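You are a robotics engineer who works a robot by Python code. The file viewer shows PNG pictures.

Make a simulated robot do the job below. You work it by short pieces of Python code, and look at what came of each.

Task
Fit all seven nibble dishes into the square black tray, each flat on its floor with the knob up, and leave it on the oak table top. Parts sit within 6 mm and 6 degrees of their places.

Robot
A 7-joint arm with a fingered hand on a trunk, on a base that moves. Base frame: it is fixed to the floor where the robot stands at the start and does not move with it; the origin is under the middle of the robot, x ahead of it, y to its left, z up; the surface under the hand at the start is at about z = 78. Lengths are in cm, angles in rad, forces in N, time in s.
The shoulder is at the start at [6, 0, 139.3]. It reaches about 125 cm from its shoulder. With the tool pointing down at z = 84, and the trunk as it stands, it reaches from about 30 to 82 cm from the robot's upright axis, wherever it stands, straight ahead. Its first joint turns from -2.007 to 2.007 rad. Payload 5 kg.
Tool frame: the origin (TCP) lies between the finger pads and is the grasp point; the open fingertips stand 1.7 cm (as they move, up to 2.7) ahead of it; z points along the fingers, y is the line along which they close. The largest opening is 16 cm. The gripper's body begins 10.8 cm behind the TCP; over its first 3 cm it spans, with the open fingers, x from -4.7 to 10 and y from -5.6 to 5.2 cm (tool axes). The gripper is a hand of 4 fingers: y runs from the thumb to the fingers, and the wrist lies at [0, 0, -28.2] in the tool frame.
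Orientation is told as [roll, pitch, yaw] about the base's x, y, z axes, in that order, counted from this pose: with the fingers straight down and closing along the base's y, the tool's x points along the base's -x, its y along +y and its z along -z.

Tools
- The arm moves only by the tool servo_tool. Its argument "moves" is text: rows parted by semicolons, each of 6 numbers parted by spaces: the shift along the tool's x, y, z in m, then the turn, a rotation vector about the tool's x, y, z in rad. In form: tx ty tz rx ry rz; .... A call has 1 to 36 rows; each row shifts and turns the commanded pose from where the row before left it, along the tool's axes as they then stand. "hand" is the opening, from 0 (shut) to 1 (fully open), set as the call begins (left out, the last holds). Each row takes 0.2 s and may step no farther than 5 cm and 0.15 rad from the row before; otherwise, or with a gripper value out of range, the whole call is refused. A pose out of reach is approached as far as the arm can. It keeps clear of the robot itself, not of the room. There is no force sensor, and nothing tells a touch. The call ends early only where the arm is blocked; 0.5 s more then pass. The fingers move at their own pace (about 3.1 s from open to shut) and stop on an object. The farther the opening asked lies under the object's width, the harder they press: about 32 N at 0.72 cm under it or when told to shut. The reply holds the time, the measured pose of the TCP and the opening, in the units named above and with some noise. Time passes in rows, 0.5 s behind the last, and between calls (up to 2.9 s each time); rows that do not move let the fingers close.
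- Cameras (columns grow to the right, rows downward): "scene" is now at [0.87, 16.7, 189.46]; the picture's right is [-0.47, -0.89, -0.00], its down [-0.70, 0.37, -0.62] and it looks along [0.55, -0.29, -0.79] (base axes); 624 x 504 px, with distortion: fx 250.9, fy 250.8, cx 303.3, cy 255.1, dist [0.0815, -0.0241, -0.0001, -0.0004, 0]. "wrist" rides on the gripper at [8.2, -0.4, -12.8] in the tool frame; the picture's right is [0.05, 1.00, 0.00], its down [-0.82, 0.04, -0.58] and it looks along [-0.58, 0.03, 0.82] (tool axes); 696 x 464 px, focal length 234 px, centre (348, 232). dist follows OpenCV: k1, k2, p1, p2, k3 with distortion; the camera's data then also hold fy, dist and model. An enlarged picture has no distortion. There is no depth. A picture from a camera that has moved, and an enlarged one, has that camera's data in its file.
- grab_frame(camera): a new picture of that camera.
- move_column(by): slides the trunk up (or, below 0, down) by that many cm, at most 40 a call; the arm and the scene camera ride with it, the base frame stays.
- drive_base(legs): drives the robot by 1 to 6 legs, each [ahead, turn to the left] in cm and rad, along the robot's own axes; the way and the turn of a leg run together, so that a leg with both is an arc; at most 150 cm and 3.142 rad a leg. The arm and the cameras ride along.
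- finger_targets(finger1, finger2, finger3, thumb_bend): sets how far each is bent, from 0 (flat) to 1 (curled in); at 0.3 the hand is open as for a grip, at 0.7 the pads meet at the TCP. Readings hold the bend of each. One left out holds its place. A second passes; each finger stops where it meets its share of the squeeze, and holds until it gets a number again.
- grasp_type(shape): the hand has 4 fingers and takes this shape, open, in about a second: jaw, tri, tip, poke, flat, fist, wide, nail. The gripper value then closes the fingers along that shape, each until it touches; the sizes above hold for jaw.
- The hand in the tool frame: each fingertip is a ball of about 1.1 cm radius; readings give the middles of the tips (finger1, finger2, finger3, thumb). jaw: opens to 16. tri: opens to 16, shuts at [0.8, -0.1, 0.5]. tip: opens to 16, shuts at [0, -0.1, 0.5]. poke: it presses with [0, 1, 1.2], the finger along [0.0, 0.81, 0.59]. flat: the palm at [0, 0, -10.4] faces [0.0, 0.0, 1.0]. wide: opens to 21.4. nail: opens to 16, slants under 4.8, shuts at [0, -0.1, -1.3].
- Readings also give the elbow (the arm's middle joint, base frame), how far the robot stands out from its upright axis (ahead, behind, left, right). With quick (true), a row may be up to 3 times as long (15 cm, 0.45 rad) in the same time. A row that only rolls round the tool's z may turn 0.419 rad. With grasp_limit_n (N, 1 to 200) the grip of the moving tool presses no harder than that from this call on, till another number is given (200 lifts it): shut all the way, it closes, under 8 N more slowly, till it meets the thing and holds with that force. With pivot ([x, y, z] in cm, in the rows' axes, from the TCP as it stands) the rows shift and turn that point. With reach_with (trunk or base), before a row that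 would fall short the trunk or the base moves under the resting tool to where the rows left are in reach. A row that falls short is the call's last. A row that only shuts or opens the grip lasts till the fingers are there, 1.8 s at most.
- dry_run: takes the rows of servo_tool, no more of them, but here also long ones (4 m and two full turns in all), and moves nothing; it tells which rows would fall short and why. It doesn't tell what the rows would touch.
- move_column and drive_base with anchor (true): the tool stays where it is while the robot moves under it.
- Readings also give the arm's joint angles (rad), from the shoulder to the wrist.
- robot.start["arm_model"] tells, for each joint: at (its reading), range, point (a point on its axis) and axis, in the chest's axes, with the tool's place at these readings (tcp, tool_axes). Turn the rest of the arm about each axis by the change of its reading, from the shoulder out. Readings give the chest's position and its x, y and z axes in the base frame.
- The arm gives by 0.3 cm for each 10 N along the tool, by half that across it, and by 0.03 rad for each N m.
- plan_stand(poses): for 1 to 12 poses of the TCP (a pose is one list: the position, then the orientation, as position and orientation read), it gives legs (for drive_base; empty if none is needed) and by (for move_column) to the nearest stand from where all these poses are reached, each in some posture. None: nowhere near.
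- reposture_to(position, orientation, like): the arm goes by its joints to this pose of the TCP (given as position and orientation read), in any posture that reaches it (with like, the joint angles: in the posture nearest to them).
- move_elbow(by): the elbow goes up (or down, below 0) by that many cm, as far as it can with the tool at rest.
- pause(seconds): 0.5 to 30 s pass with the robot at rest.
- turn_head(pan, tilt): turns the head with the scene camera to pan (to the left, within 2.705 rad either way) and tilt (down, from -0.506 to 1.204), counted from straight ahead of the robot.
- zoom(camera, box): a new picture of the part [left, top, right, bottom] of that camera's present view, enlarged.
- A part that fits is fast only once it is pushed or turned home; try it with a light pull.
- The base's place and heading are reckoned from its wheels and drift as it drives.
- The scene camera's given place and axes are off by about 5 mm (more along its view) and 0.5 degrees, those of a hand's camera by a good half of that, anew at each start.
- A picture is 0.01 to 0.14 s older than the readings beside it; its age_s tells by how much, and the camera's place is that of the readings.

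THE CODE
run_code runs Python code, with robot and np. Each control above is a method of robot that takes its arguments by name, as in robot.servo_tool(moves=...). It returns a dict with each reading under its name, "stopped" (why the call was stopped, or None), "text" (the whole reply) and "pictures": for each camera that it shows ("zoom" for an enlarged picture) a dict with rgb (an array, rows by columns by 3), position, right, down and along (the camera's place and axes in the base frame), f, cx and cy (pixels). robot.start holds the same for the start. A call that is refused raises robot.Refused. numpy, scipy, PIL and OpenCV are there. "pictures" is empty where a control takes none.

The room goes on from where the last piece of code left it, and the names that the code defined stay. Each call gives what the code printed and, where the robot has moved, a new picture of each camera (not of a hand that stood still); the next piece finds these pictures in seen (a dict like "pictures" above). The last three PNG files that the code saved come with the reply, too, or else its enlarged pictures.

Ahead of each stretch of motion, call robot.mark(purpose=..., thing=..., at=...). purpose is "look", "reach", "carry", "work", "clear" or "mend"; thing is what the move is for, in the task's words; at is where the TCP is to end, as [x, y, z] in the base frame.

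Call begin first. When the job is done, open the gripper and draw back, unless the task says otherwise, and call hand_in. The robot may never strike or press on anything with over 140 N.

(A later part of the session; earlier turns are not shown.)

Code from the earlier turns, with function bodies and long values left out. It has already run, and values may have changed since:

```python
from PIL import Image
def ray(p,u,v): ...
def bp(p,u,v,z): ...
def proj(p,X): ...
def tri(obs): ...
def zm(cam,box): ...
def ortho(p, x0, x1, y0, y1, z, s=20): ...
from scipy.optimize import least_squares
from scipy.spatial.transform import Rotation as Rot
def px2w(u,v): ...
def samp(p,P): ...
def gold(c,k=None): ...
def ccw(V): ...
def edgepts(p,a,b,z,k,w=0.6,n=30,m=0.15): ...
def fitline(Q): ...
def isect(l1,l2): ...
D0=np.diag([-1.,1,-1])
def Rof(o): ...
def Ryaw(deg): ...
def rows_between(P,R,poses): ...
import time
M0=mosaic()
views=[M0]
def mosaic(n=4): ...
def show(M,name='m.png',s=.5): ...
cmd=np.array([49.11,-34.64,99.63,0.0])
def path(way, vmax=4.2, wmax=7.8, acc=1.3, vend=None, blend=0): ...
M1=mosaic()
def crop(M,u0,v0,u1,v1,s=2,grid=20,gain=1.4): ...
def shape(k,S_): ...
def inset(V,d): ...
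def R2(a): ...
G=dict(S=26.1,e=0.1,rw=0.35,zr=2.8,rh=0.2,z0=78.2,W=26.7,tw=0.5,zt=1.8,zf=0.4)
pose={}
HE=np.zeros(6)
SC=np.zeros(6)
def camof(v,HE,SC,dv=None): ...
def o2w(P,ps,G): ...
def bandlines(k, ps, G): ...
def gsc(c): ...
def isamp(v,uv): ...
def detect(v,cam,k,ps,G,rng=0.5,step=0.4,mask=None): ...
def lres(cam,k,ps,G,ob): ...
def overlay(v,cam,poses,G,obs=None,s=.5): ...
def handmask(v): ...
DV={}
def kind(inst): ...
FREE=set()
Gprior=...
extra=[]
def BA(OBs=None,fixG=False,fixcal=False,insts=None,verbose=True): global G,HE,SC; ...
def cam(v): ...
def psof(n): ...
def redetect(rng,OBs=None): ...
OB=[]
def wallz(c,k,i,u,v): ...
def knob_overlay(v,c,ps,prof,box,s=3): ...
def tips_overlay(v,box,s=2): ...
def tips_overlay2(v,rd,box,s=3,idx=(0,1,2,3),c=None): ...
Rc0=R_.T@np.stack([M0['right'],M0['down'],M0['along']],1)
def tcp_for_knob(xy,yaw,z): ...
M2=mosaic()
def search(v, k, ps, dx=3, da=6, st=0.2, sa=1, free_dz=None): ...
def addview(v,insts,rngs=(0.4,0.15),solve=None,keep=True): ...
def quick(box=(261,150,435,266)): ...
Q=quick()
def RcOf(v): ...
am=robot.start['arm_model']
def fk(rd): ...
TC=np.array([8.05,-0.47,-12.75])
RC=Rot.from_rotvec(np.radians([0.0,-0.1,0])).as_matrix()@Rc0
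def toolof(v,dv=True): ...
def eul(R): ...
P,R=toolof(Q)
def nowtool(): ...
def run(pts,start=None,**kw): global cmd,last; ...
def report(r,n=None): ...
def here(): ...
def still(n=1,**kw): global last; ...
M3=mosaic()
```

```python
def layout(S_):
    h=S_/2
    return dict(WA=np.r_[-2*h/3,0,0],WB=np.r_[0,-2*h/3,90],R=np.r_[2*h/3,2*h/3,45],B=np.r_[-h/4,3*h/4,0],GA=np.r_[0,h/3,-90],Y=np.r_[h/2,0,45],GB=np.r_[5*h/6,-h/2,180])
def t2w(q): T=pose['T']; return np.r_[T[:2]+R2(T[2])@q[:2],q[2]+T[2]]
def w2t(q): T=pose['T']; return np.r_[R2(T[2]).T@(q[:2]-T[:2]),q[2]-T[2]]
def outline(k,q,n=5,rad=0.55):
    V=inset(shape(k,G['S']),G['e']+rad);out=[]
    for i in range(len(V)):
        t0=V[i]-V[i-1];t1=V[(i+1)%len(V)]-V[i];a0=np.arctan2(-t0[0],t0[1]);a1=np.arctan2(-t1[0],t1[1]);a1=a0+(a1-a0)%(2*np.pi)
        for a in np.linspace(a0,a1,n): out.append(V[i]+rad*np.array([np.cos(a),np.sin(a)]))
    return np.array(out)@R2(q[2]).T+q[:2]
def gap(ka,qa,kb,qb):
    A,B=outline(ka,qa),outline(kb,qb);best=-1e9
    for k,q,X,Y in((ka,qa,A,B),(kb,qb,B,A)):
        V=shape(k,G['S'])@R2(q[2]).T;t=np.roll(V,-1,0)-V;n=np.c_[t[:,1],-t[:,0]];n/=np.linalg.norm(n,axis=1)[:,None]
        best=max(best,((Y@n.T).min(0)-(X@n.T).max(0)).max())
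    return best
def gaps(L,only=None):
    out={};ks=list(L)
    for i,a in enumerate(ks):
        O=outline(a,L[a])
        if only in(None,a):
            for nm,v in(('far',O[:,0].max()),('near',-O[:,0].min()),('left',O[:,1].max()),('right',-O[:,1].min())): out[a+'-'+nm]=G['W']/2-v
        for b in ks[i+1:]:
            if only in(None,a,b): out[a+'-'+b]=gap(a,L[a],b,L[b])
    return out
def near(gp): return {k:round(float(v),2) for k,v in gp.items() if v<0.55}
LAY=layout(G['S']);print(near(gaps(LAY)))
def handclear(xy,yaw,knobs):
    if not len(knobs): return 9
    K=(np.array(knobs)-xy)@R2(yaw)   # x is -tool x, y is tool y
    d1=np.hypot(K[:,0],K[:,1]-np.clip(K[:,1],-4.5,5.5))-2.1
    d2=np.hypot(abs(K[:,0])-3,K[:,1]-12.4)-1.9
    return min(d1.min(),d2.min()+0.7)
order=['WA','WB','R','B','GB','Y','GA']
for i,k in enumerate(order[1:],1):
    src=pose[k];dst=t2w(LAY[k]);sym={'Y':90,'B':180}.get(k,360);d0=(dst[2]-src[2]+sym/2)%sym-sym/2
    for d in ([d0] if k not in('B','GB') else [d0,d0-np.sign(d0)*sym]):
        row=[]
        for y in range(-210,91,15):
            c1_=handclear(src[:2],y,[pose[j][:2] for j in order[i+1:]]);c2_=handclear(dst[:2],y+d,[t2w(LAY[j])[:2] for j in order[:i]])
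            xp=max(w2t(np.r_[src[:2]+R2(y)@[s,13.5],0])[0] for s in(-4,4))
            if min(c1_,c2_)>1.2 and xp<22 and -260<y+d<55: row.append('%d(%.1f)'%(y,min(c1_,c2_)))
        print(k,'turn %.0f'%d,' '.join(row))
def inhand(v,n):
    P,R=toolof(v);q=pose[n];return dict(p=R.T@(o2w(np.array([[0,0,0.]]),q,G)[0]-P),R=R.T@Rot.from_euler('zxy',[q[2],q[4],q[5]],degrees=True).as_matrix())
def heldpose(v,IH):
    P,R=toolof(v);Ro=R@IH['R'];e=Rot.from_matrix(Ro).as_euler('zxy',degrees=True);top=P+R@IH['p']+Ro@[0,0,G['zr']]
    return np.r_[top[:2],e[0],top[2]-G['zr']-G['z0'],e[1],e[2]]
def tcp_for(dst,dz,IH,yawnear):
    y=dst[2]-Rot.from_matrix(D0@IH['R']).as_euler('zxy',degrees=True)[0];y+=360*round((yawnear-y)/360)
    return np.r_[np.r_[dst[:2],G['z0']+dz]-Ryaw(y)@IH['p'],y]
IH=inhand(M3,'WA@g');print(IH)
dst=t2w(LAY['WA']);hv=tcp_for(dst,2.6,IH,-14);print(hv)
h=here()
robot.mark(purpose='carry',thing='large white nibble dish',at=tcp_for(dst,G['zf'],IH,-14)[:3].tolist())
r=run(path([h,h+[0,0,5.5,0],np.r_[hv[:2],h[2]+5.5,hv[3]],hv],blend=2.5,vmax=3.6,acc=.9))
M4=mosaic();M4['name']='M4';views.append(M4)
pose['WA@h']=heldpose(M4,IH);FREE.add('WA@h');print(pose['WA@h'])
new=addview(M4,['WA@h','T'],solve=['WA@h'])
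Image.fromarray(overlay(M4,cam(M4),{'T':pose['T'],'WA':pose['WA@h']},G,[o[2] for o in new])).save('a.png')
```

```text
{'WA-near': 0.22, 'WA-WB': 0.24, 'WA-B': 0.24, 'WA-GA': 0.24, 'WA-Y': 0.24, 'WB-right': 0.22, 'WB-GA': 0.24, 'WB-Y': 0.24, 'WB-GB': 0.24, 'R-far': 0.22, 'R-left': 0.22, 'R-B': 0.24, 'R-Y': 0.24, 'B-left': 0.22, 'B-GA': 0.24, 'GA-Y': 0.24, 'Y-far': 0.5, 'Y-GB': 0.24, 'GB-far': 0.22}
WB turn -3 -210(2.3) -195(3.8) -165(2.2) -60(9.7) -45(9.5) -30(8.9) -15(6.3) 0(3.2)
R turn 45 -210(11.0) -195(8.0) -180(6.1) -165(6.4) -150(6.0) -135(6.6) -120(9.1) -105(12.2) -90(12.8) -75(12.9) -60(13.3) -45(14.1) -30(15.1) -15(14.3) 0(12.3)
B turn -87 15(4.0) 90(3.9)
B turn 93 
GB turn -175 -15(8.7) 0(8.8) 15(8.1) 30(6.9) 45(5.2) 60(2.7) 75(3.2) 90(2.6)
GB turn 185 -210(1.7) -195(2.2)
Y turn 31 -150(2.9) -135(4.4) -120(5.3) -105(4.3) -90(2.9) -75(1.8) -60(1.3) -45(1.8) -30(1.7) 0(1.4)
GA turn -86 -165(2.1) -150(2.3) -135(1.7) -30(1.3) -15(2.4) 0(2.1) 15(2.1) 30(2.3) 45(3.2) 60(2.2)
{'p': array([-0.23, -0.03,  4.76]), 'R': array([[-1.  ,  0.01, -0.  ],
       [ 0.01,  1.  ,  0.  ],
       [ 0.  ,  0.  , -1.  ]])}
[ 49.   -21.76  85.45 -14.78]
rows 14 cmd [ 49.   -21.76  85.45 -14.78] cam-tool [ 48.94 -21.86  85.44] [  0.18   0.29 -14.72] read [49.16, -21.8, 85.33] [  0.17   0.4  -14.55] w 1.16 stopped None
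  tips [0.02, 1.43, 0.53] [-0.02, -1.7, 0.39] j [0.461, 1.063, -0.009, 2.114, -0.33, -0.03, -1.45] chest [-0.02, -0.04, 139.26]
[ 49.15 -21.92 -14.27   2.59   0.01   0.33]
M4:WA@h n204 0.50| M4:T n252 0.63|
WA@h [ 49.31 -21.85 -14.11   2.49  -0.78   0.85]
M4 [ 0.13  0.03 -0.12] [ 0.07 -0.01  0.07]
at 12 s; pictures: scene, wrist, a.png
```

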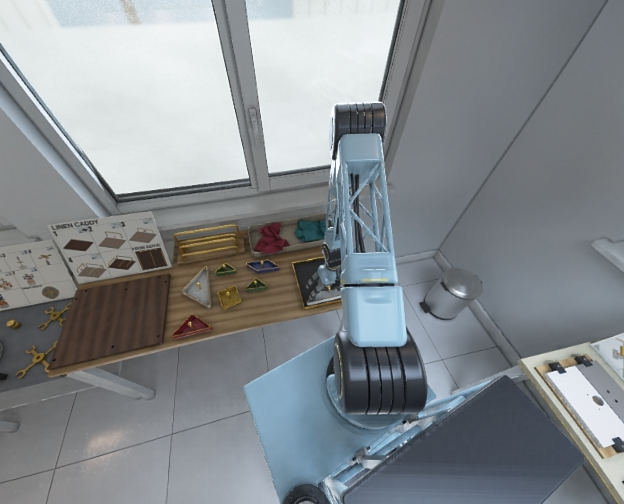

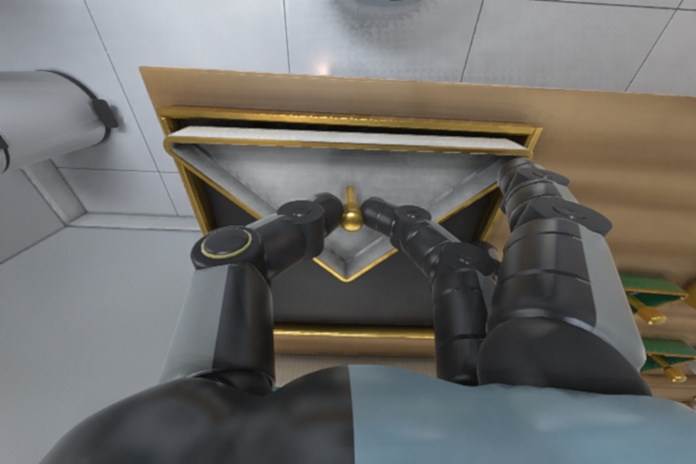

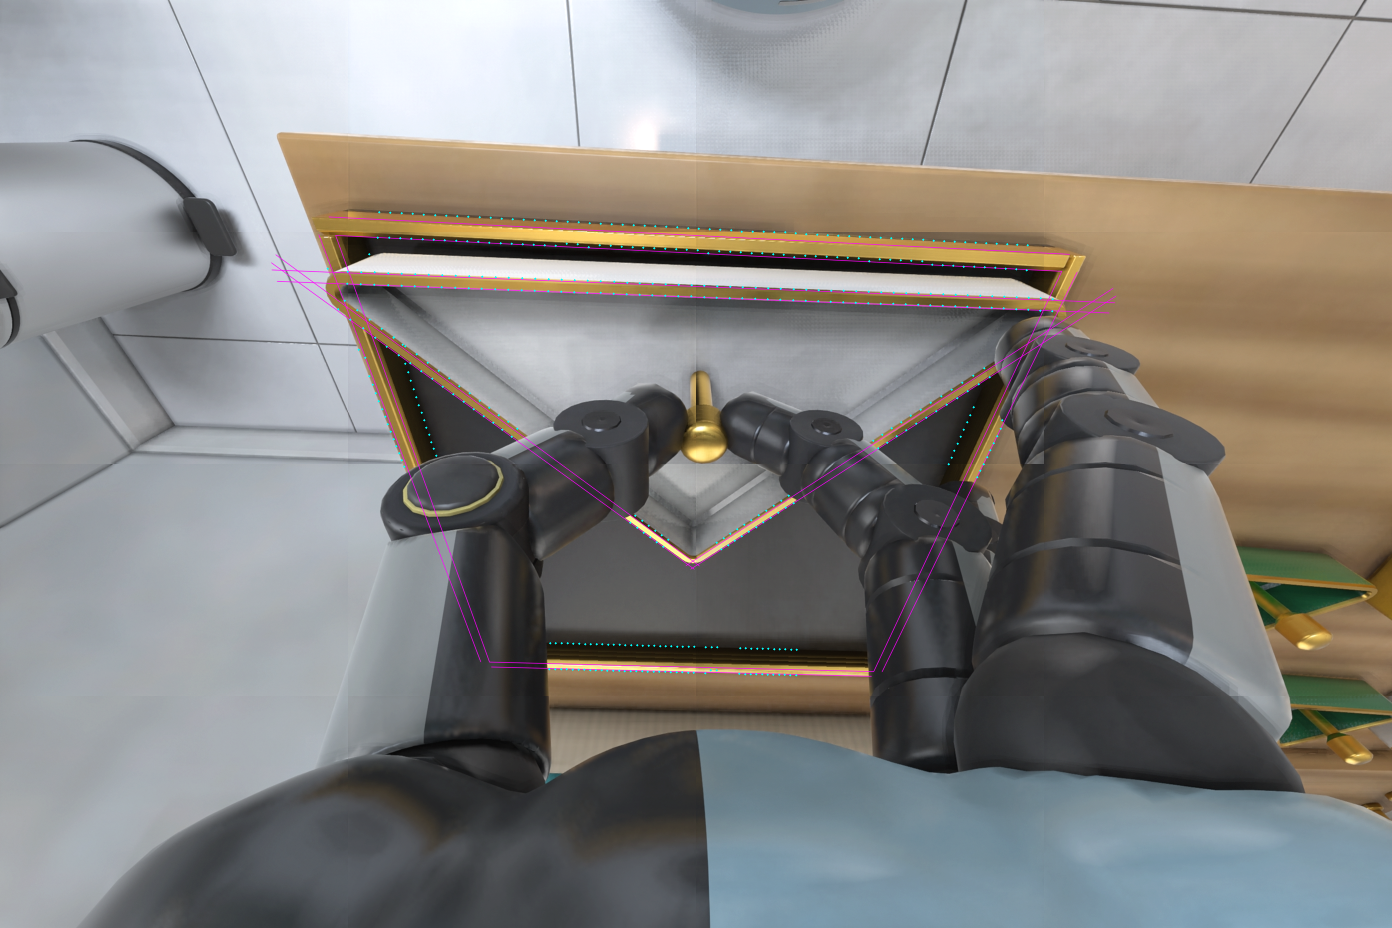

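```python
import inspect
print(last['fingertips'],last['bend'])
DVS=np.r_[[.08]*3,[.002]*3]
def BA(OBs=None,fixG=False,fixcal=False,insts=None,verbose=True,dvs=None):
    global G,HE,SC
    dvs=DVS if dvs is None else dvs
    OBs=[o for o in (OB if OBs is None else OBs) if len(o[2])]
    insts=sorted({o[1] for o in OBs}) if insts is None else insts
    vs=[];[vs.append(o[0]) for o in OBs if not o[0].get('scene') and not any(o[0] is w for w in vs)]
    gk=[] if fixG else list(G)
    x0=[G[k] for k in gk]+([] if fixcal else list(HE)+list(SC))
    for n in insts: x0+=list(pose[n][:6 if n in FREE else 3])
    for v in vs: x0+=list(DV.get(id(v),np.zeros(6)))
    p0={n:pose[n].copy() for n in insts}
    def unpack(x):
        g=dict(G);i=0
        for k in gk: g[k]=x[i];i+=1
        he,sc=HE,SC
        if not fixcal: he,sc=x[i:i+6],x[i+6:i+12];i+=12
        ps=dict(pose)
        for n in insts:
            m=6 if n in FREE else 3; q=pose[n].copy();q[:m]=x[i:i+m];i+=m;ps[n]=q
        dv={}
        for v in vs: dv[id(v)]=x[i:i+6];i+=6
        return g,he,sc,ps,dv
    cache={}
    def parts(x):
        g,he,sc,ps,dv=unpack(x);cams={};out=[];gb=np.array(list(g.values())).tobytes()+he.tobytes()+sc.tobytes()
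        for j,(v,n,ob) in enumerate(OBs):
            q=ps[n]
            if n.endswith('@in'): q=q.copy();q[3]=g['zf']
            d=dv.get(id(v));key=(j,gb,q.tobytes(),None if d is None else d.tobytes())
            if key not in cache:
                if id(v) not in cams: cams[id(v)]=camof(v,he,sc,d)
                if len(cache)>20000: cache.clear()
                cache[key]=lres(cams[id(v)],kind(n),q,g,ob)
            out.append(cache[key])
        return out,g,he,sc,ps,dv
    def f(x):
        out,g,he,sc,ps,dv=parts(x)
        r=np.concatenate(out)/0.7
        r=np.sign(r)*np.sqrt(np.log1p(r*r))*0.5
        pr=[[(g[k]-Gprior[k][0])/Gprior[k][1] for k in gk],he/np.r_[[.2]*3,[.004]*3],sc/np.r_[.5,.5,1,[.009]*3]]
        pr+=[d/dvs for d in dv.values()]
        pr+=[ps[n][4:]/3 for n in insts if n in FREE]
        pr+=[(ps[n][:4]-p0[n][:4])/[2,2,10,1] for n in insts]
        if not fixcal: pr+=[e(g,he,sc,ps,dv) for e in extra]
        return np.concatenate([r]+[np.ravel(p) for p in pr])
    s=least_squares(f,np.array(x0,float),x_scale='jac',max_nfev=30)
    out,G,HE,SC,ps,dv=parts(s.x); pose.update(ps); DV.update(dv)
    if verbose:
        if not fixG: print({k:round(float(v),3) for k,v in G.items()})
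        if not fixcal: print('HE',HE[:3],np.degrees(HE[3:]),'SC',SC[:3],np.degrees(SC[3:]))
        print(' '.join('%s:%s n%d %.2f|'%(o[0].get('name','s'),o[1],len(r),np.median(abs(r))) for o,r in zip(OBs,out)))
        for n in insts: print(n,pose[n])
        for v in vs: print(v.get('name'),DV[id(v)][:3],np.degrees(DV[id(v)][3:]))
    return s
t=time.time();BA(verbose=False);redetect(0.12);BA();print(time.time()-t)
def bottom(n): 
    q=pose[n];return np.r_[o2w(np.array([[0,0,0.]]),q,G)[0][:2],q[2]]
LAY=layout(G['S']);print(w2t(bottom('WA@h')),LAY['WA'],near(gaps({'WA':w2t(bottom('WA@h'))})))
print(inhand(M3,'WA@g')['p'],inhand(M4,'WA@h')['p'])
```

```text
[[3.0, 9.74, 0.3], [0.02, 1.43, 0.53], [-3.04, 9.69, 0.43], [-0.02, -1.7, 0.39]] [0.25, 0.68, 0.25, 0.67]
{'S': 26.08, 'e': 0.148, 'rw': 0.295, 'zr': 2.6, 'rh': 0.22, 'z0': 78.114, 'W': 26.211, 'tw': 0.57, 'zt': 1.897, 'zf': 0.361}
HE [-0.02  0.19  0.09] [-0.16 -0.17 -0.04] SC [-0.58 -0.04  0.77] [-0.57 -0.02  0.12]
s:WA n258 0.20| s:WB n260 0.07| s:R n170 0.24| s:Y n152 0.17| s:GA n104 0.27| s:GB n104 0.30| s:B n152 0.29| s:T n110 0.31| M0:T n390 0.54| M0:WA n200 0.24| M0:WB n152 0.33| M1:T n272 0.27| M1:WA n248 0.28| M1:GA n96 0.48| M1:B n142 0.26| M1:R n68 0.20| M2:WA@1 n216 0.32| M2:T n166 0.67| M2:GA n96 0.38| M2:B n60 0.19| M3:WA@g n216 0.20| M3:T n174 1.16| M3:GA n100 0.37| M3:B n76 0.27| M4:WA@h n204 0.24| M4:T n250 0.63|
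B [79.58  0.38 72.64  0.    0.    0.  ]
GA [ 69.98   7.72 -18.58   0.     0.     0.  ]
GB [ 86.36  18.34 -19.04   0.     0.     0.  ]
R [ 63.51  40.21 -13.92   0.     0.     0.  ]
T [ 57.59 -23.93 -14.41   0.     0.     0.  ]
WA [ 54.85   5.65 -14.4    0.     0.     0.  ]
WA@1 [ 57.57   7.02 -12.61   0.     0.     0.  ]
WA@g [ 57.56   7.04 -12.63   0.01  -0.02  -0.09]
WA@h [ 49.31 -21.78 -14.18   2.47  -0.76   0.91]
WB [81.93 32.54 78.5   0.    0.    0.  ]
Y [70.18 21.43 -0.72  0.    0.    0.  ]
M0 [-0.05 -0.05 -0.02] [-0.04 -0.05 -0.03]
M1 [-0.01  0.02  0.09] [-0.01  0.01 -0.01]
M2 [0.02 0.01 0.05] [ 0.03 -0.02  0.03]
M3 [-0.08 -0.02 -0.03] [-0.06 -0.01 -0.08]
M4 [ 0.11  0.02 -0.09] [0.05 0.03 0.07]
15.735108137130737
[-8.59 -0.02  0.23] [-8.69  0.    0.  ] {'WA-near': 0.27}
[-0.23  0.05  4.78] [-0.24  0.04  4.76]
at 12 s; pictures: none, as the robot has not moved
```

```python
def lower(v,n,dstT,dz_end,prof=(0.1,0.35,0.65,0.9,1.0),lat=(0.8,1,1,1,1),level=True,**kw):
    global last,cmd
    P,R=toolof(v);IH=inhand(v,n);dst=t2w(dstT)
    Rt=Rot.from_euler('z',dst[2],degrees=True).as_matrix()@IH['R'].T
    if not level:
        e=eul(R);Rt=Rot.from_euler('z',dst[2]-pose[n][2],degrees=True).as_matrix()@R
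    b0=P+R@IH['p'];b1=np.r_[dst[:2],G['z0']+dz_end];w=Rot.from_matrix(Rt@R.T).as_rotvec();ps=[]
    for a,l in zip(prof,lat):
        Rk=Rot.from_rotvec(w*l).as_matrix()@R;b=b0+(b1-b0)*[l,l,a];ps.append((b-Rk@IH['p'],Rk))
    print('shift',b1-b0,'turn',np.degrees(w))
    last=robot.servo_tool(moves=rows_between(P,R,ps),**kw)
    y=eul(Rt)[2];y+=360*round((cmd[3]-y)/360);cmd=np.r_[ps[-1][0],y];report(last,len(ps));return IH
def look(name,k,IH,refs,pic='a.png'):
    M=mosaic();M['name']=name;views.append(M);n=k+'@'+name
    pose[n]=heldpose(M,IH);FREE.add(n)
    new=addview(M,[n]+refs,solve=[n],keep=False);M['obs']=new
    Image.fromarray(overlay(M,cam(M),{kind(j):psof(j) for j in refs+[n]},G,[o[2] for o in new])).save(pic)
    L={kind(j):w2t(pose[j]) for j in refs if j.endswith('@in')};L[k]=w2t(bottom(n))
    print('in tray',L[k],'bottom above floor %.2f'%(o2w(np.zeros((1,3)),pose[n],G)[0,2]-G['z0']-G['zf']),'tilt',pose[n][4:],'gaps',near(gaps(L,k)),'inhand',inhand(M,n)['p'])
    return M,n
tgt=np.r_[-8.74,0.02,0];print(near(gaps({'WA':tgt})))
IH=lower(M4,'WA@h',tgt,G['zf']-0.03)
M5,n5=look('M5','WA',IH,['T'])
```

```text
{'WA-near': 0.17}
shift [-0.14  0.07 -2.14] turn [ 0.76 -0.91 -0.24]
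rows 5 cmd [ 48.83 -21.8   83.2  -14.88] cam-tool [ 48.86 -21.74  83.48] [  1.07  -0.44 -14.61] read [48.82, -21.64, 83.56] [  1.09  -0.4  -14.61] w 1.17 stopped None
  tips [0.02, 1.43, 0.53] [-0.02, -1.7, 0.39] j [0.476, 1.103, -0.003, 2.098, -0.342, -0.066, -1.454] chest [-0.04, -0.04, 139.28]
M5:WA@M5 n182 0.32| M5:T n266 0.53|
WA@M5 [ 49.16 -21.74 -13.98   0.59   0.21  -0.04]
M5 [ 0.   -0.03 -0.05] [-0.03  0.   -0.07]
in tray [-8.71  0.04  0.43] bottom above floor 0.23 tilt [ 0.21 -0.04] gaps {'WA-near': 0.11} inhand [-0.23  0.04  4.74]
at 13 s; pictures: scene, wrist, a.png
```

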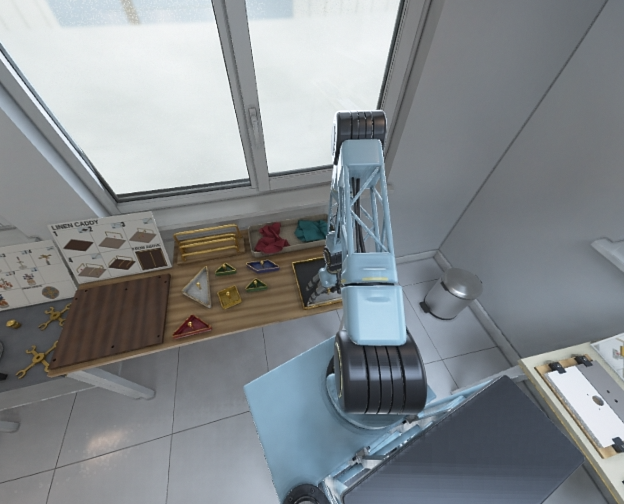

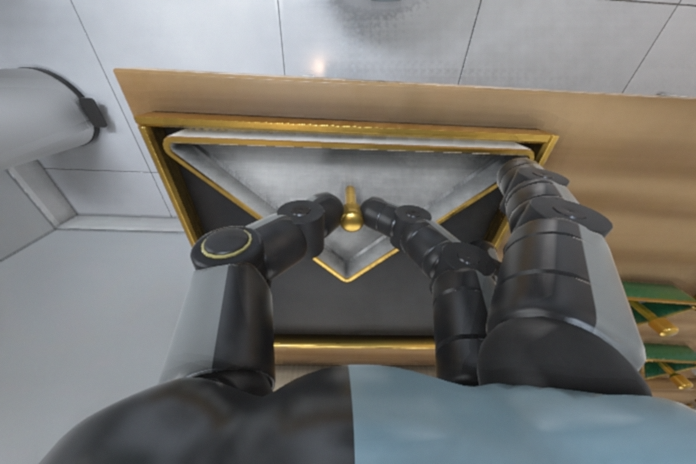

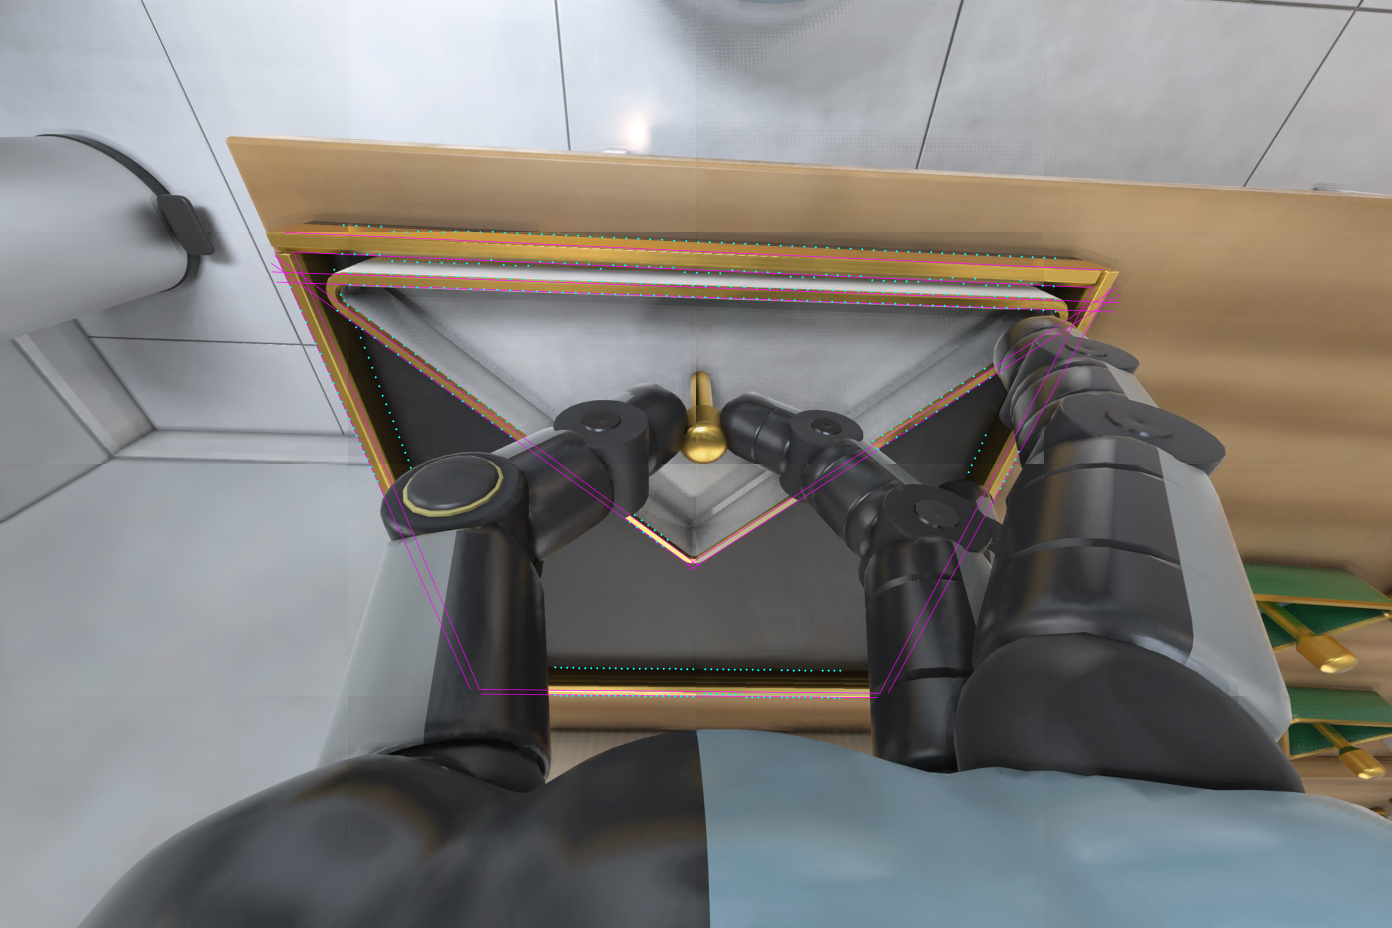

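```python
G.update(zr=2.8,z0=G['z0']-.2,zf=G['zf']+.2,zt=G['zt']+.2);Gprior['zr']=(2.8,1e-4);ZG=G['z0']+5.03
pose['WA@in']=np.r_[bottom(n5),0,0,0]
def handclear(xy,yaw,knobs):
    if not len(knobs): return 9
    K=(np.array(knobs)-xy)@R2(yaw)
    d1=np.hypot(K[:,0],K[:,1]-np.clip(K[:,1],-4.5,5.5))-2.1
    d2=np.hypot(abs(K[:,0])-3,K[:,1]-np.clip(K[:,1],9,12.4))-1.9
    return min(d1.min(),d2.min())
for i,k in enumerate(order[1:],1):
    src=pose[k];dst=t2w(LAY[k]);sym={'Y':90,'B':180}.get(k,360);d0=(dst[2]-src[2]+sym/2)%sym-sym/2
    for d in ([d0] if k not in('B','GB','Y') else [d0,d0-np.sign(d0)*sym]):
        row=[]
        for y in range(-210,91,10):
            c1_=handclear(src[:2],y,[pose[j][:2] for j in order[i+1:]]);c2_=handclear(dst[:2],y+d,[t2w(LAY[j])[:2] for j in order[:i]])
            xp=max(w2t(np.r_[src[:2]+R2(y)@[s,13.5],0])[0] for s in(-4,4))
            if min(c1_,c2_)>1.0 and xp<(22 if k=='B' else 26) and -260<y+d<55: row.append('%d(%.1f)'%(y,min(c1_,c2_)))
        print(k,'turn %.0f'%d,' '.join(row))
def scenecheck(insts,pic=None):
    ims=[]
    for n in insts:
        c=robot.grab_frame(camera='scene')['pictures']['scene']
        X=np.r_[pose[n][:2],81]-c['position'];x,y=X@c['right']/(X@c['along']),X@c['down']/(X@c['along']);r2=x*x+y*y;f=1+.0815*r2-.0241*r2*r2
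        u,v=c['cx']+c['f']*x*f,c['cy']+c['f']*y*f
        Z=zm('scene',[u-52,v-42,u+52,v+42]);Z['scene']=True
        ob=detect(Z,cam(Z),kind(n),psof(n),G,0.3)
        print(n,len(ob),'median px res',np.median(abs(lres(cam(Z),kind(n),psof(n),G,ob))) if len(ob) else None)
        ims.append(overlay(Z,cam(Z),{kind(n):psof(n)},G,s=1))
    if pic: Image.fromarray(np.hstack(ims)).save(pic)
scenecheck(['WB'])
def release_and_go(k,yaw,thing,prev,zc=90.0,zh=None):
    h=here();g=tcp_for_knob(pose[k],yaw,ZG);hv=g+[0,0,3.6,0]
    robot.mark(purpose='clear',thing=prev,at=h[:3].tolist())
    still(1,hand=0.19)
    h=here()
    robot.mark(purpose='reach',thing=thing,at=g[:3].tolist())
    return run(path([h,np.r_[h[:2],zc,h[3]],np.r_[hv[:2],zc,hv[3]],hv],blend=2.8,vmax=4.5,acc=1.1),hand=0.22)
r=release_and_go('WB',-20,'second large white nibble dish','large white nibble dish')
M6=mosaic();M6['name']='M6';views.append(M6)
pose['WB@1']=pose['WB'].copy()
new=addview(M6,['WB@1','GB'],solve=['WB@1'],keep=False);print(pose['WB'])
Image.fromarray(overlay(M6,cam(M6),{k:pose[k] for k in('WB','GB','Y','R')},G,[o[2] for o in new])).save('a.png')
```

```text
WB turn -3 -210(1.6) -200(2.8) -190(2.0) -160(1.5) -140(1.1) -130(3.1) -120(5.2) -110(6.9) -100(7.7) -90(8.4) -80(9.2) -70(9.9) -60(9.7) -50(9.6) -40(8.5) -30(6.8) -20(5.2) -10(3.6) 0(1.9)
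R turn 45 -210(10.3) -200(8.2) -190(6.5) -180(5.5) -170(5.4) -160(6.1) -150(5.3) -140(5.5) -130(6.7) -120(8.4) -110(10.5) -100(12.4) -90(12.9) -80(12.9) -70(13.1) -60(13.4) -50(13.9) -40(14.5) -30(15.2) -20(14.6) -10(13.2) 0(11.5) 10(9.5)
B turn -87 10(1.6) 20(1.6) 90(2.4)
B turn 93 
GB turn -175 -30(6.8) -20(8.4) -10(8.8) 0(8.9) 10(8.5) 20(7.7) 30(7.0) 40(5.5) 50(3.5) 60(2.1) 70(2.0) 80(3.0) 90(1.9)
GB turn 185 -210(1.0) -190(2.1)
Y turn 31 -150(2.0) -140(3.3) -130(4.7) -120(4.7) -110(3.2) -100(1.6) -60(1.1) 0(1.3)
Y turn -59 -60(2.0) -50(3.3) -40(4.7) -30(4.7) -20(3.2) -10(1.6) 30(1.1) 90(1.3)
GA turn -86 50(2.0) 60(2.2) 70(1.3)
WB 260 median px res 0.1635874352757346
rows None cmd [ 48.83 -21.8   83.2  -14.88] cam-tool [ 48.8  -21.79  83.2 ] [  0.99  -0.4  -14.67] read [49.04, -21.79, 83.22] [  1.03  -0.29 -14.67] w 3.15 stopped None
  tips [0.0, 2.62, 0.63] [0.07, -2.86, 0.49] j [0.476, 1.108, -0.003, 2.096, -0.342, -0.066, -1.454] chest [-0.03, -0.03, 139.26]
rows 20 cmd [ 81.97  32.63  86.54 -20.  ] cam-tool [82.22 32.56 86.66] [  0.09  -0.14 -20.01] read [82.35, 32.55, 86.7] [  0.11  -0.11 -19.94] w 3.49 stopped None
  tips [-0.02, 2.76, 0.62] [-0.05, -2.94, 0.4] j [-0.412, 1.33, -0.017, 1.101, 0.024, 0.71, -0.833] chest [-0.01, -0.0, 139.24]
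M6:WB@1 n218 0.48| M6:GB n6 0.43|
WB@1 [81.96 32.68 78.64  0.    0.    0.  ]
M6 [ 0.01 -0.    0.04] [-0. -0.  0.]
[81.93 32.54 78.5   0.    0.    0.  ]
at 19 s; pictures: scene, wrist, a.png
```

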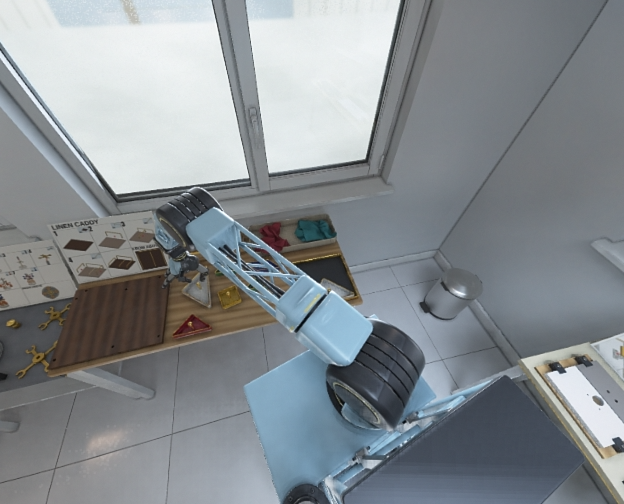

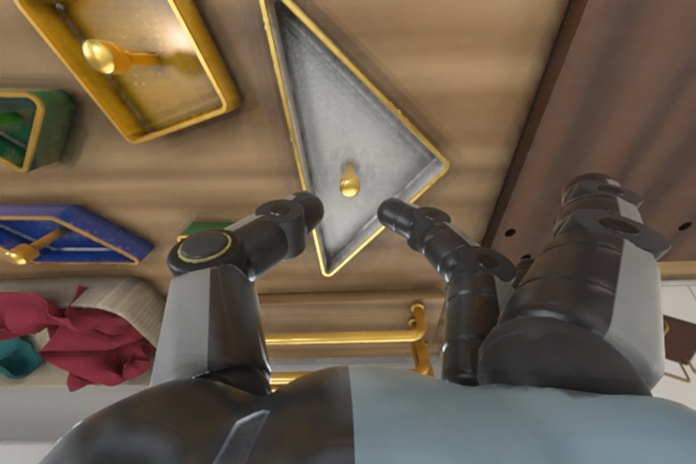

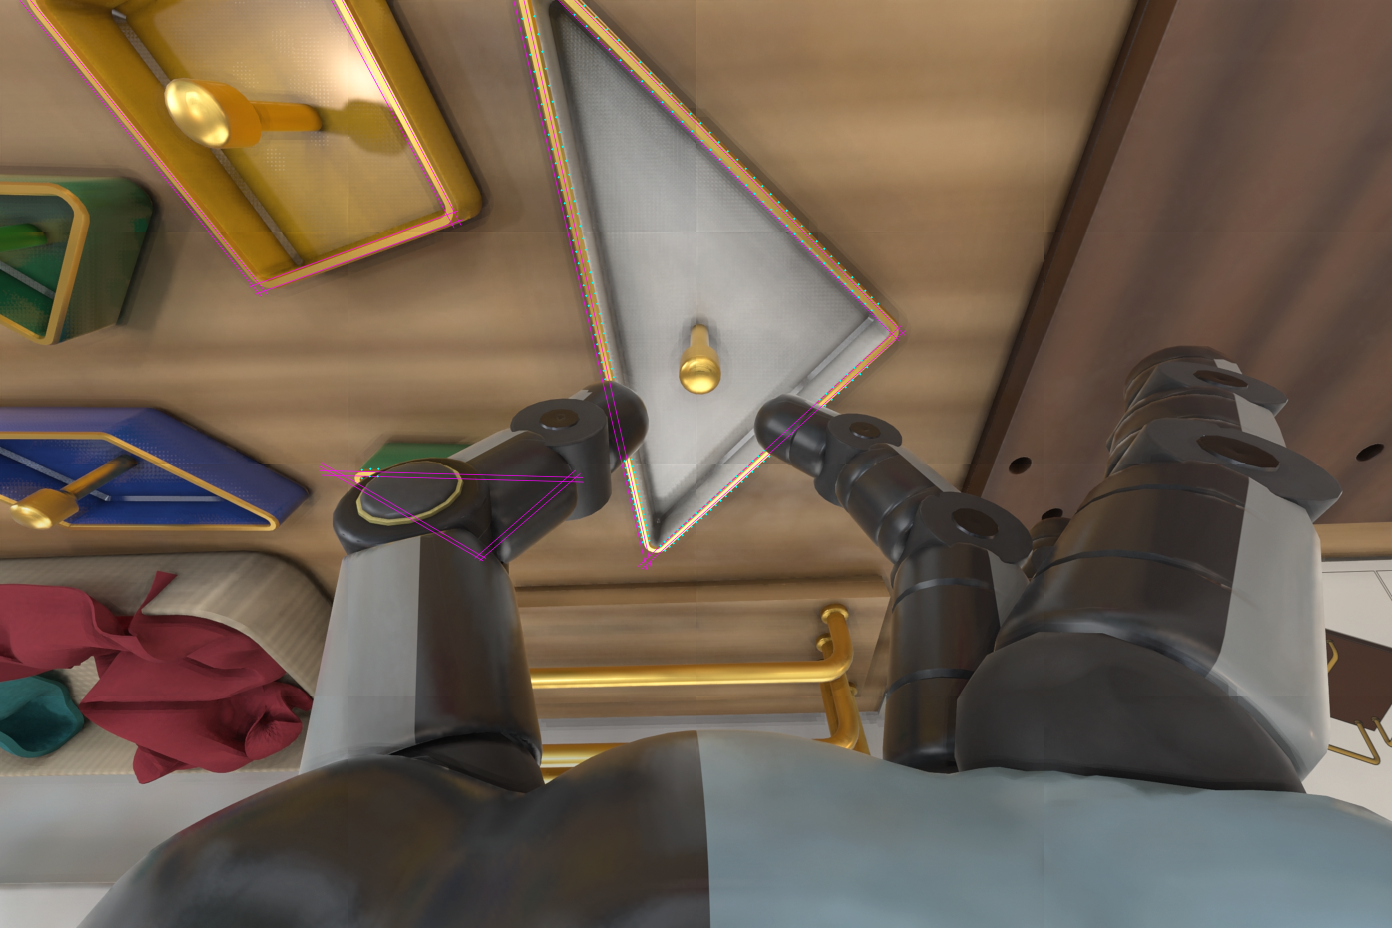

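```python
def sceneview(xy):
    c=robot.grab_frame(camera='scene')['pictures']['scene']
    X=np.r_[xy[:2],81]-c['position'];x,y=X@c['right']/(X@c['along']),X@c['down']/(X@c['along']);r2=x*x+y*y;f=1+.0815*r2-.0241*r2*r2
    u,v=c['cx']+c['f']*x*f,c['cy']+c['f']*y*f
    Z=zm('scene',[u-52,v-42,u+52,v+42]);Z['scene']=True;return Z
def traycheck(placed,pic='b.png'):
    Z=sceneview(pose['T']);out={}
    for n in ['T']+placed:
        q=psof(n)
        for rg in(0.3,0.15):
            ob=detect(Z,cam(Z),kind(n),q,G,rg)
            if len(ob)<20: break
            s=least_squares(lambda x:np.r_[lres(cam(Z),kind(n),np.r_[x,q[3:]],G,ob),(x-psof(n)[:3])*[.3,.3,.1]],q[:3],loss='cauchy',f_scale=.5);q=np.r_[s.x,q[3:]]
        print(n,'n',len(ob),'scene minus model',q[:3]-pose[n][:3],'res %.2f'%np.median(abs(s.fun)))
    Image.fromarray(crop(Z,100,60,560,440,2,gain=1.1)).save(pic);return Z
traycheck(['WA@in'])
def descend(v,n,k,yaw,thing):
    P,R=toolof(v);g=tcp_for_knob(pose[n],yaw,ZG);h=np.r_[P,yaw]
    robot.mark(purpose='reach',thing=thing,at=g[:3].tolist())
    pts=[h+(g-h)*[l,l,a,1] for a,l in((.15,.7),(.5,1),(.85,1),(1,1))]
    run(pts,start=(P,R))
    M=mosaic();M['name']='g'+k;n2=k+'@pre';pose[n2]=pose[n].copy()
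    new=addview(M,[n2],solve=[n2],keep=False)
    P,R=toolof(M);kt=R.T@(np.r_[pose[n2][:2],G['z0']+4.6]-P);print('knob in tool',kt)
    Image.fromarray(tips_overlay2(M,M['rd'],(1050,660,1750,1060),1.5,())).save('a.png')
    ok=len(new[0][2])>40 and abs(kt[0])<0.3 and abs(kt[1]+.1)<0.45 and np.linalg.norm(pose[n2][:2]-pose[n][:2])<0.4
    return M,n2,ok
Mg,ng,ok=descend(M6,'WB@1','WB',-20,'second large white nibble dish');print(ok)
```

```text
T n 280 scene minus model [0.01 0.02 0.01] res 0.24
WA@in n 106 scene minus model [ 0.01  0.   -0.02] res 0.05
rows 4 cmd [ 82.    32.78  82.94 -20.  ] cam-tool [82.05 32.99 83.02] [ -0.1   -0.08 -19.98] read [82.12, 32.96, 83.06] [ -0.06  -0.11 -20.  ] w 3.49 stopped None
  tips [-0.02, 2.76, 0.62] [-0.05, -2.94, 0.4] j [-0.415, 1.395, -0.014, 1.049, 0.023, 0.7, -0.826] chest [-0.02, 0.02, 139.24]
gWB:WB@pre n208 0.59|
WB@pre [82.09 32.81 78.62  0.    0.    0.  ]
gWB [0. 0. 0.] [0.02 0.01 0.  ]
knob in tool [-0.11 -0.16  0.51]
True
at 20 s; pictures: scene, wrist, b.png, a.png
```

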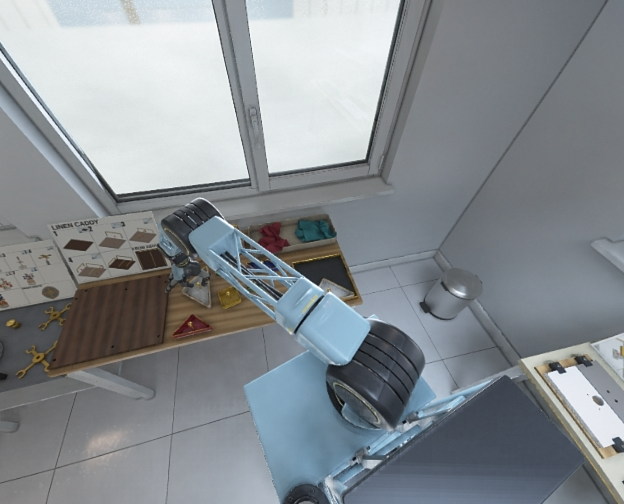

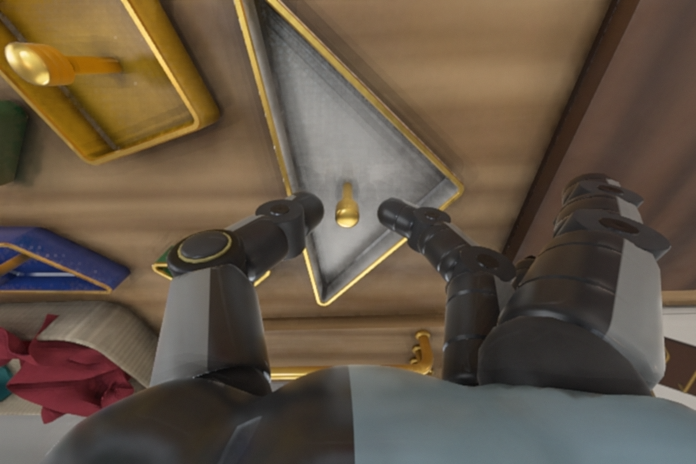

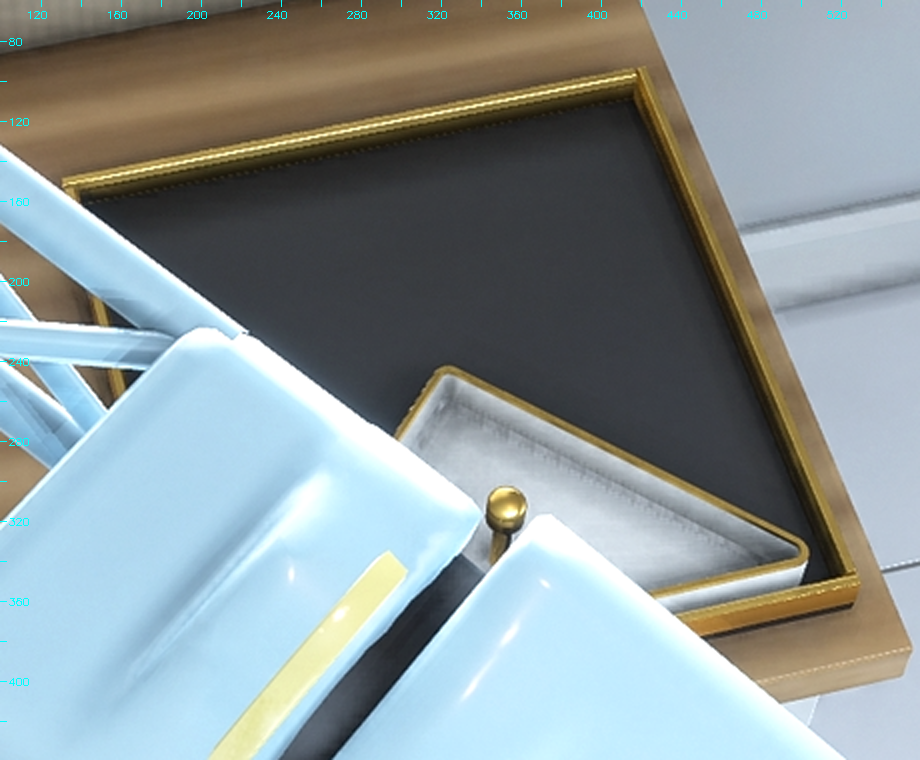

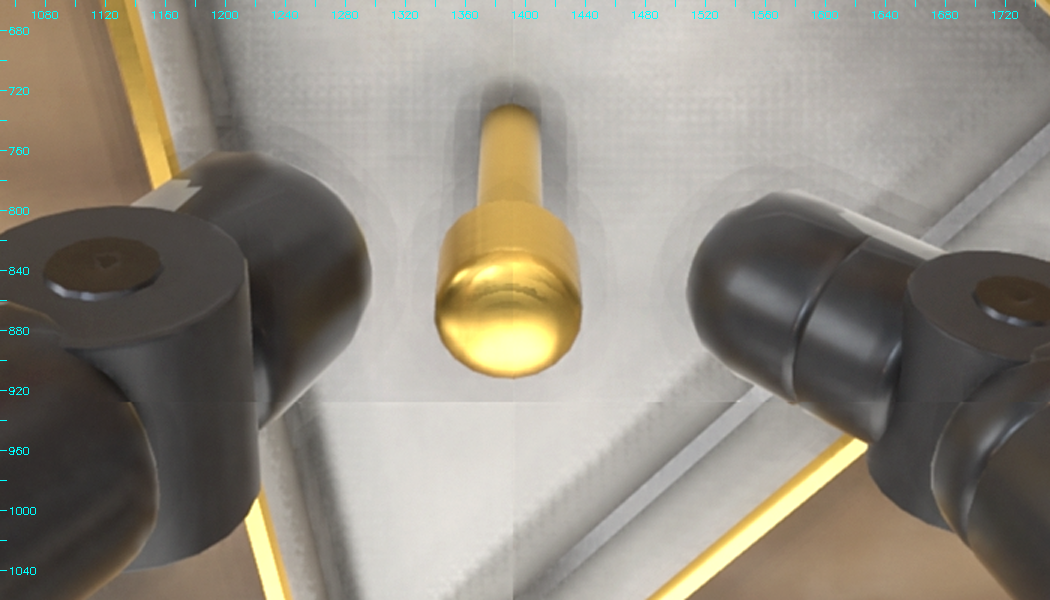

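```python
from scipy.optimize import minimize
placed=['WA']
def plan():
    Lf={k:w2t(pose[k+'@in']) for k in placed};nom=layout(G['S']);free=[k for k in order if k not in placed]
    keys=[k for k,v in gaps(nom).items() if v<0.9 and any(f in k.split('-') for f in free)]
    def mk(x): return Lf|{k:nom[k]+x[3*i:3*i+3] for i,k in enumerate(free)}
    def f(x):
        gp=gaps(mk(x));g=np.array([gp[k] for k in keys]);return np.r_[np.exp(-(g-.25)/0.12),x*np.tile([.5,.5,1.5],len(free))]
    s=least_squares(f,np.zeros(3*len(free)),diff_step=None,max_nfev=25,jac='2-point')
    L=mk(s.x);print({k:L[k] for k in free});print(near(gaps(L)));return L
def grip_and_carry(k,Mg,ng,turn,thing,zc=90.6):
    global IH,PL
    PL=plan()
    h=here();robot.mark(purpose='reach',thing=thing,at=h[:3].tolist())
    still(1,hand=0,grasp_limit_n=20)
    M=mosaic();M['name']='c'+k;n=k+'@c';pose[n]=pose[ng].copy();FREE.add(n)
    new=addview(M,[n],solve=[n],keep=False);IH=inhand(M,n);print('inhand',IH['p'])
    if not(0.9<last['width']<1.7 and abs(IH['p'][0])<0.5): print('CHECK GRIP');show(M);return False
    dst=t2w(PL[k]);dst[2]=pose[n][2]+turn+((dst[2]-pose[n][2]-turn+45)%90-45)
    h=here();hv=tcp_for(dst,G['zf']+G['zr']+0.55,IH,h[3]+turn)
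    robot.mark(purpose='carry',thing=thing,at=tcp_for(dst,G['zf'],IH,hv[3])[:3].tolist())
    pts=path([h,np.r_[h[:2],zc,h[3]],np.r_[hv[:2],zc,hv[3]],hv],blend=2.5,vmax=4.0,acc=.9)
    run(pts);return True
t=time.time()
if grip_and_carry('WB',Mg,ng,-3,'second large white nibble dish'):
    Mh,nh=look('hWB','WB',IH,['T','WA@in'])
print(time.time()-t)
```

```text
Traceback (most recent call last):
  File "code29", line 26, in <module>
    if grip_and_carry('WB',Mg,ng,-3,'second large white nibble dish'):
       ~~~~~~~~~~~~~~^^^^^^^^^^^^^^^^^^^^^^^^^^^^^^^^^^^^^^^^^^^^^^^^
  File "code29", line 14, in grip_and_carry
    PL=plan()
  File "code29", line 10, in plan
    s=least_squares(f,np.zeros(3*len(free)),diff_step=None,max_nfev=25,jac='2-point')
  File "code29", line 9, in f
    gp=gaps(mk(x));g=np.array([gp[k] for k in keys]);return np.r_[np.exp(-(g-.25)/0.12),x*np.tile([.5,.5,1.5],len(free))]
                               ~~^^^
KeyError: 'GA-Y'
at 20 s; pictures: none, as the robot has not moved
```

```python
def plan():
    Lf={k:w2t(pose[k+'@in']) for k in placed};nom=layout(G['S']);free=[k for k in order if k not in placed]
    def mk(x): return Lf|{k:nom[k]+x[3*i:3*i+3] for i,k in enumerate(free)}
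    keys=[k for k,v in gaps(mk(np.zeros(3*len(free)))).items() if v<0.9 and any(f in k.split('-') for f in free)]
    def f(x):
        gp=gaps(mk(x));g=np.array([gp[k] for k in keys]);return np.r_[np.exp(-(g-.25)/0.12),x*np.tile([.5,.5,1.5],len(free))]
    s=least_squares(f,np.zeros(3*len(free)),max_nfev=20)
    L=mk(s.x);print({k:L[k] for k in free});print(near(gaps(L)));return L
t=time.time()
if grip_and_carry('WB',Mg,ng,-3,'second large white nibble dish'):
    Mh,nh=look('hWB','WB',IH,['T','WA@in'])
print(time.time()-t)
```

```text
{'WB': array([-0.03, -8.69, 90.  ]), 'R': array([ 8.65,  8.65, 45.  ]), 'B': array([-3.27,  9.74,  0.  ]), 'GB': array([ 10.83,  -6.54, 180.  ]), 'Y': array([ 6.5 , -0.03, 45.  ]), 'GA': array([  0.05,   4.36, -90.  ])}
{'WA-near': 0.11, 'WA-WB': 0.23, 'WA-B': 0.27, 'WA-Y': 0.39, 'WA-GA': 0.28, 'WB-right': 0.21, 'WB-GB': 0.28, 'WB-Y': 0.28, 'WB-GA': 0.36, 'R-far': 0.25, 'R-left': 0.25, 'R-B': 0.27, 'R-Y': 0.28, 'B-left': 0.25, 'B-GA': 0.25, 'GB-far': 0.25, 'GB-Y': 0.27, 'Y-far': 0.52, 'Y-GA': 0.27}
rows None cmd [ 82.    32.78  82.94 -20.  ] cam-tool [81.93 32.82 82.9 ] [ -0.08  -0.1  -20.07] read [82.04, 32.8, 82.99] [  0.06  -0.11 -20.  ] w 1.12 stopped None
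  tips [0.01, 1.26, 0.57] [0.02, -2.05, 0.4] j [-0.414, 1.395, -0.014, 1.051, 0.023, 0.696, -0.826] chest [-0.01, 0.02, 139.24]
cWB:WB@c n202 0.51|
WB@c [81.91 32.62 78.76 -0.05  0.59 -0.75]
cWB [0. 0. 0.] [-0.  0.  0.]
inhand [-0.06 -0.14  5.04]
rows 24 cmd [ 55.39 -32.19  86.86 -23.23] cam-tool [ 55.41 -32.22  87.02] [ -0.     0.17 -23.28] read [55.36, -32.23, 86.93] [ -0.11   0.23 -23.15] w 1.11 stopped None
  tips [0.01, 1.26, 0.57] [0.0, -1.98, 0.27] j [0.628, 1.072, 0.059, 1.876, -0.271, 0.204, -1.501] chest [0.07, 0.09, 139.4]
hWB:WB@hWB n204 0.32| hWB:T n92 0.30| hWB:WA@in n122 0.38|
WB@hWB [ 55.23 -32.49  75.79   3.86  -0.22   0.23]
hWB [-0.15 -0.06 -0.14] [-0.    0.04  0.14]
in tray [-0.16 -8.88 90.2 ] bottom above floor 3.30 tilt [-0.22  0.23] gaps {'WA-WB': 0.31, 'WB-right': -0.02} inhand [-0.08 -0.23  5.09]
32.89365482330322
at 28 s; pictures: scene, wrist, a.png
```

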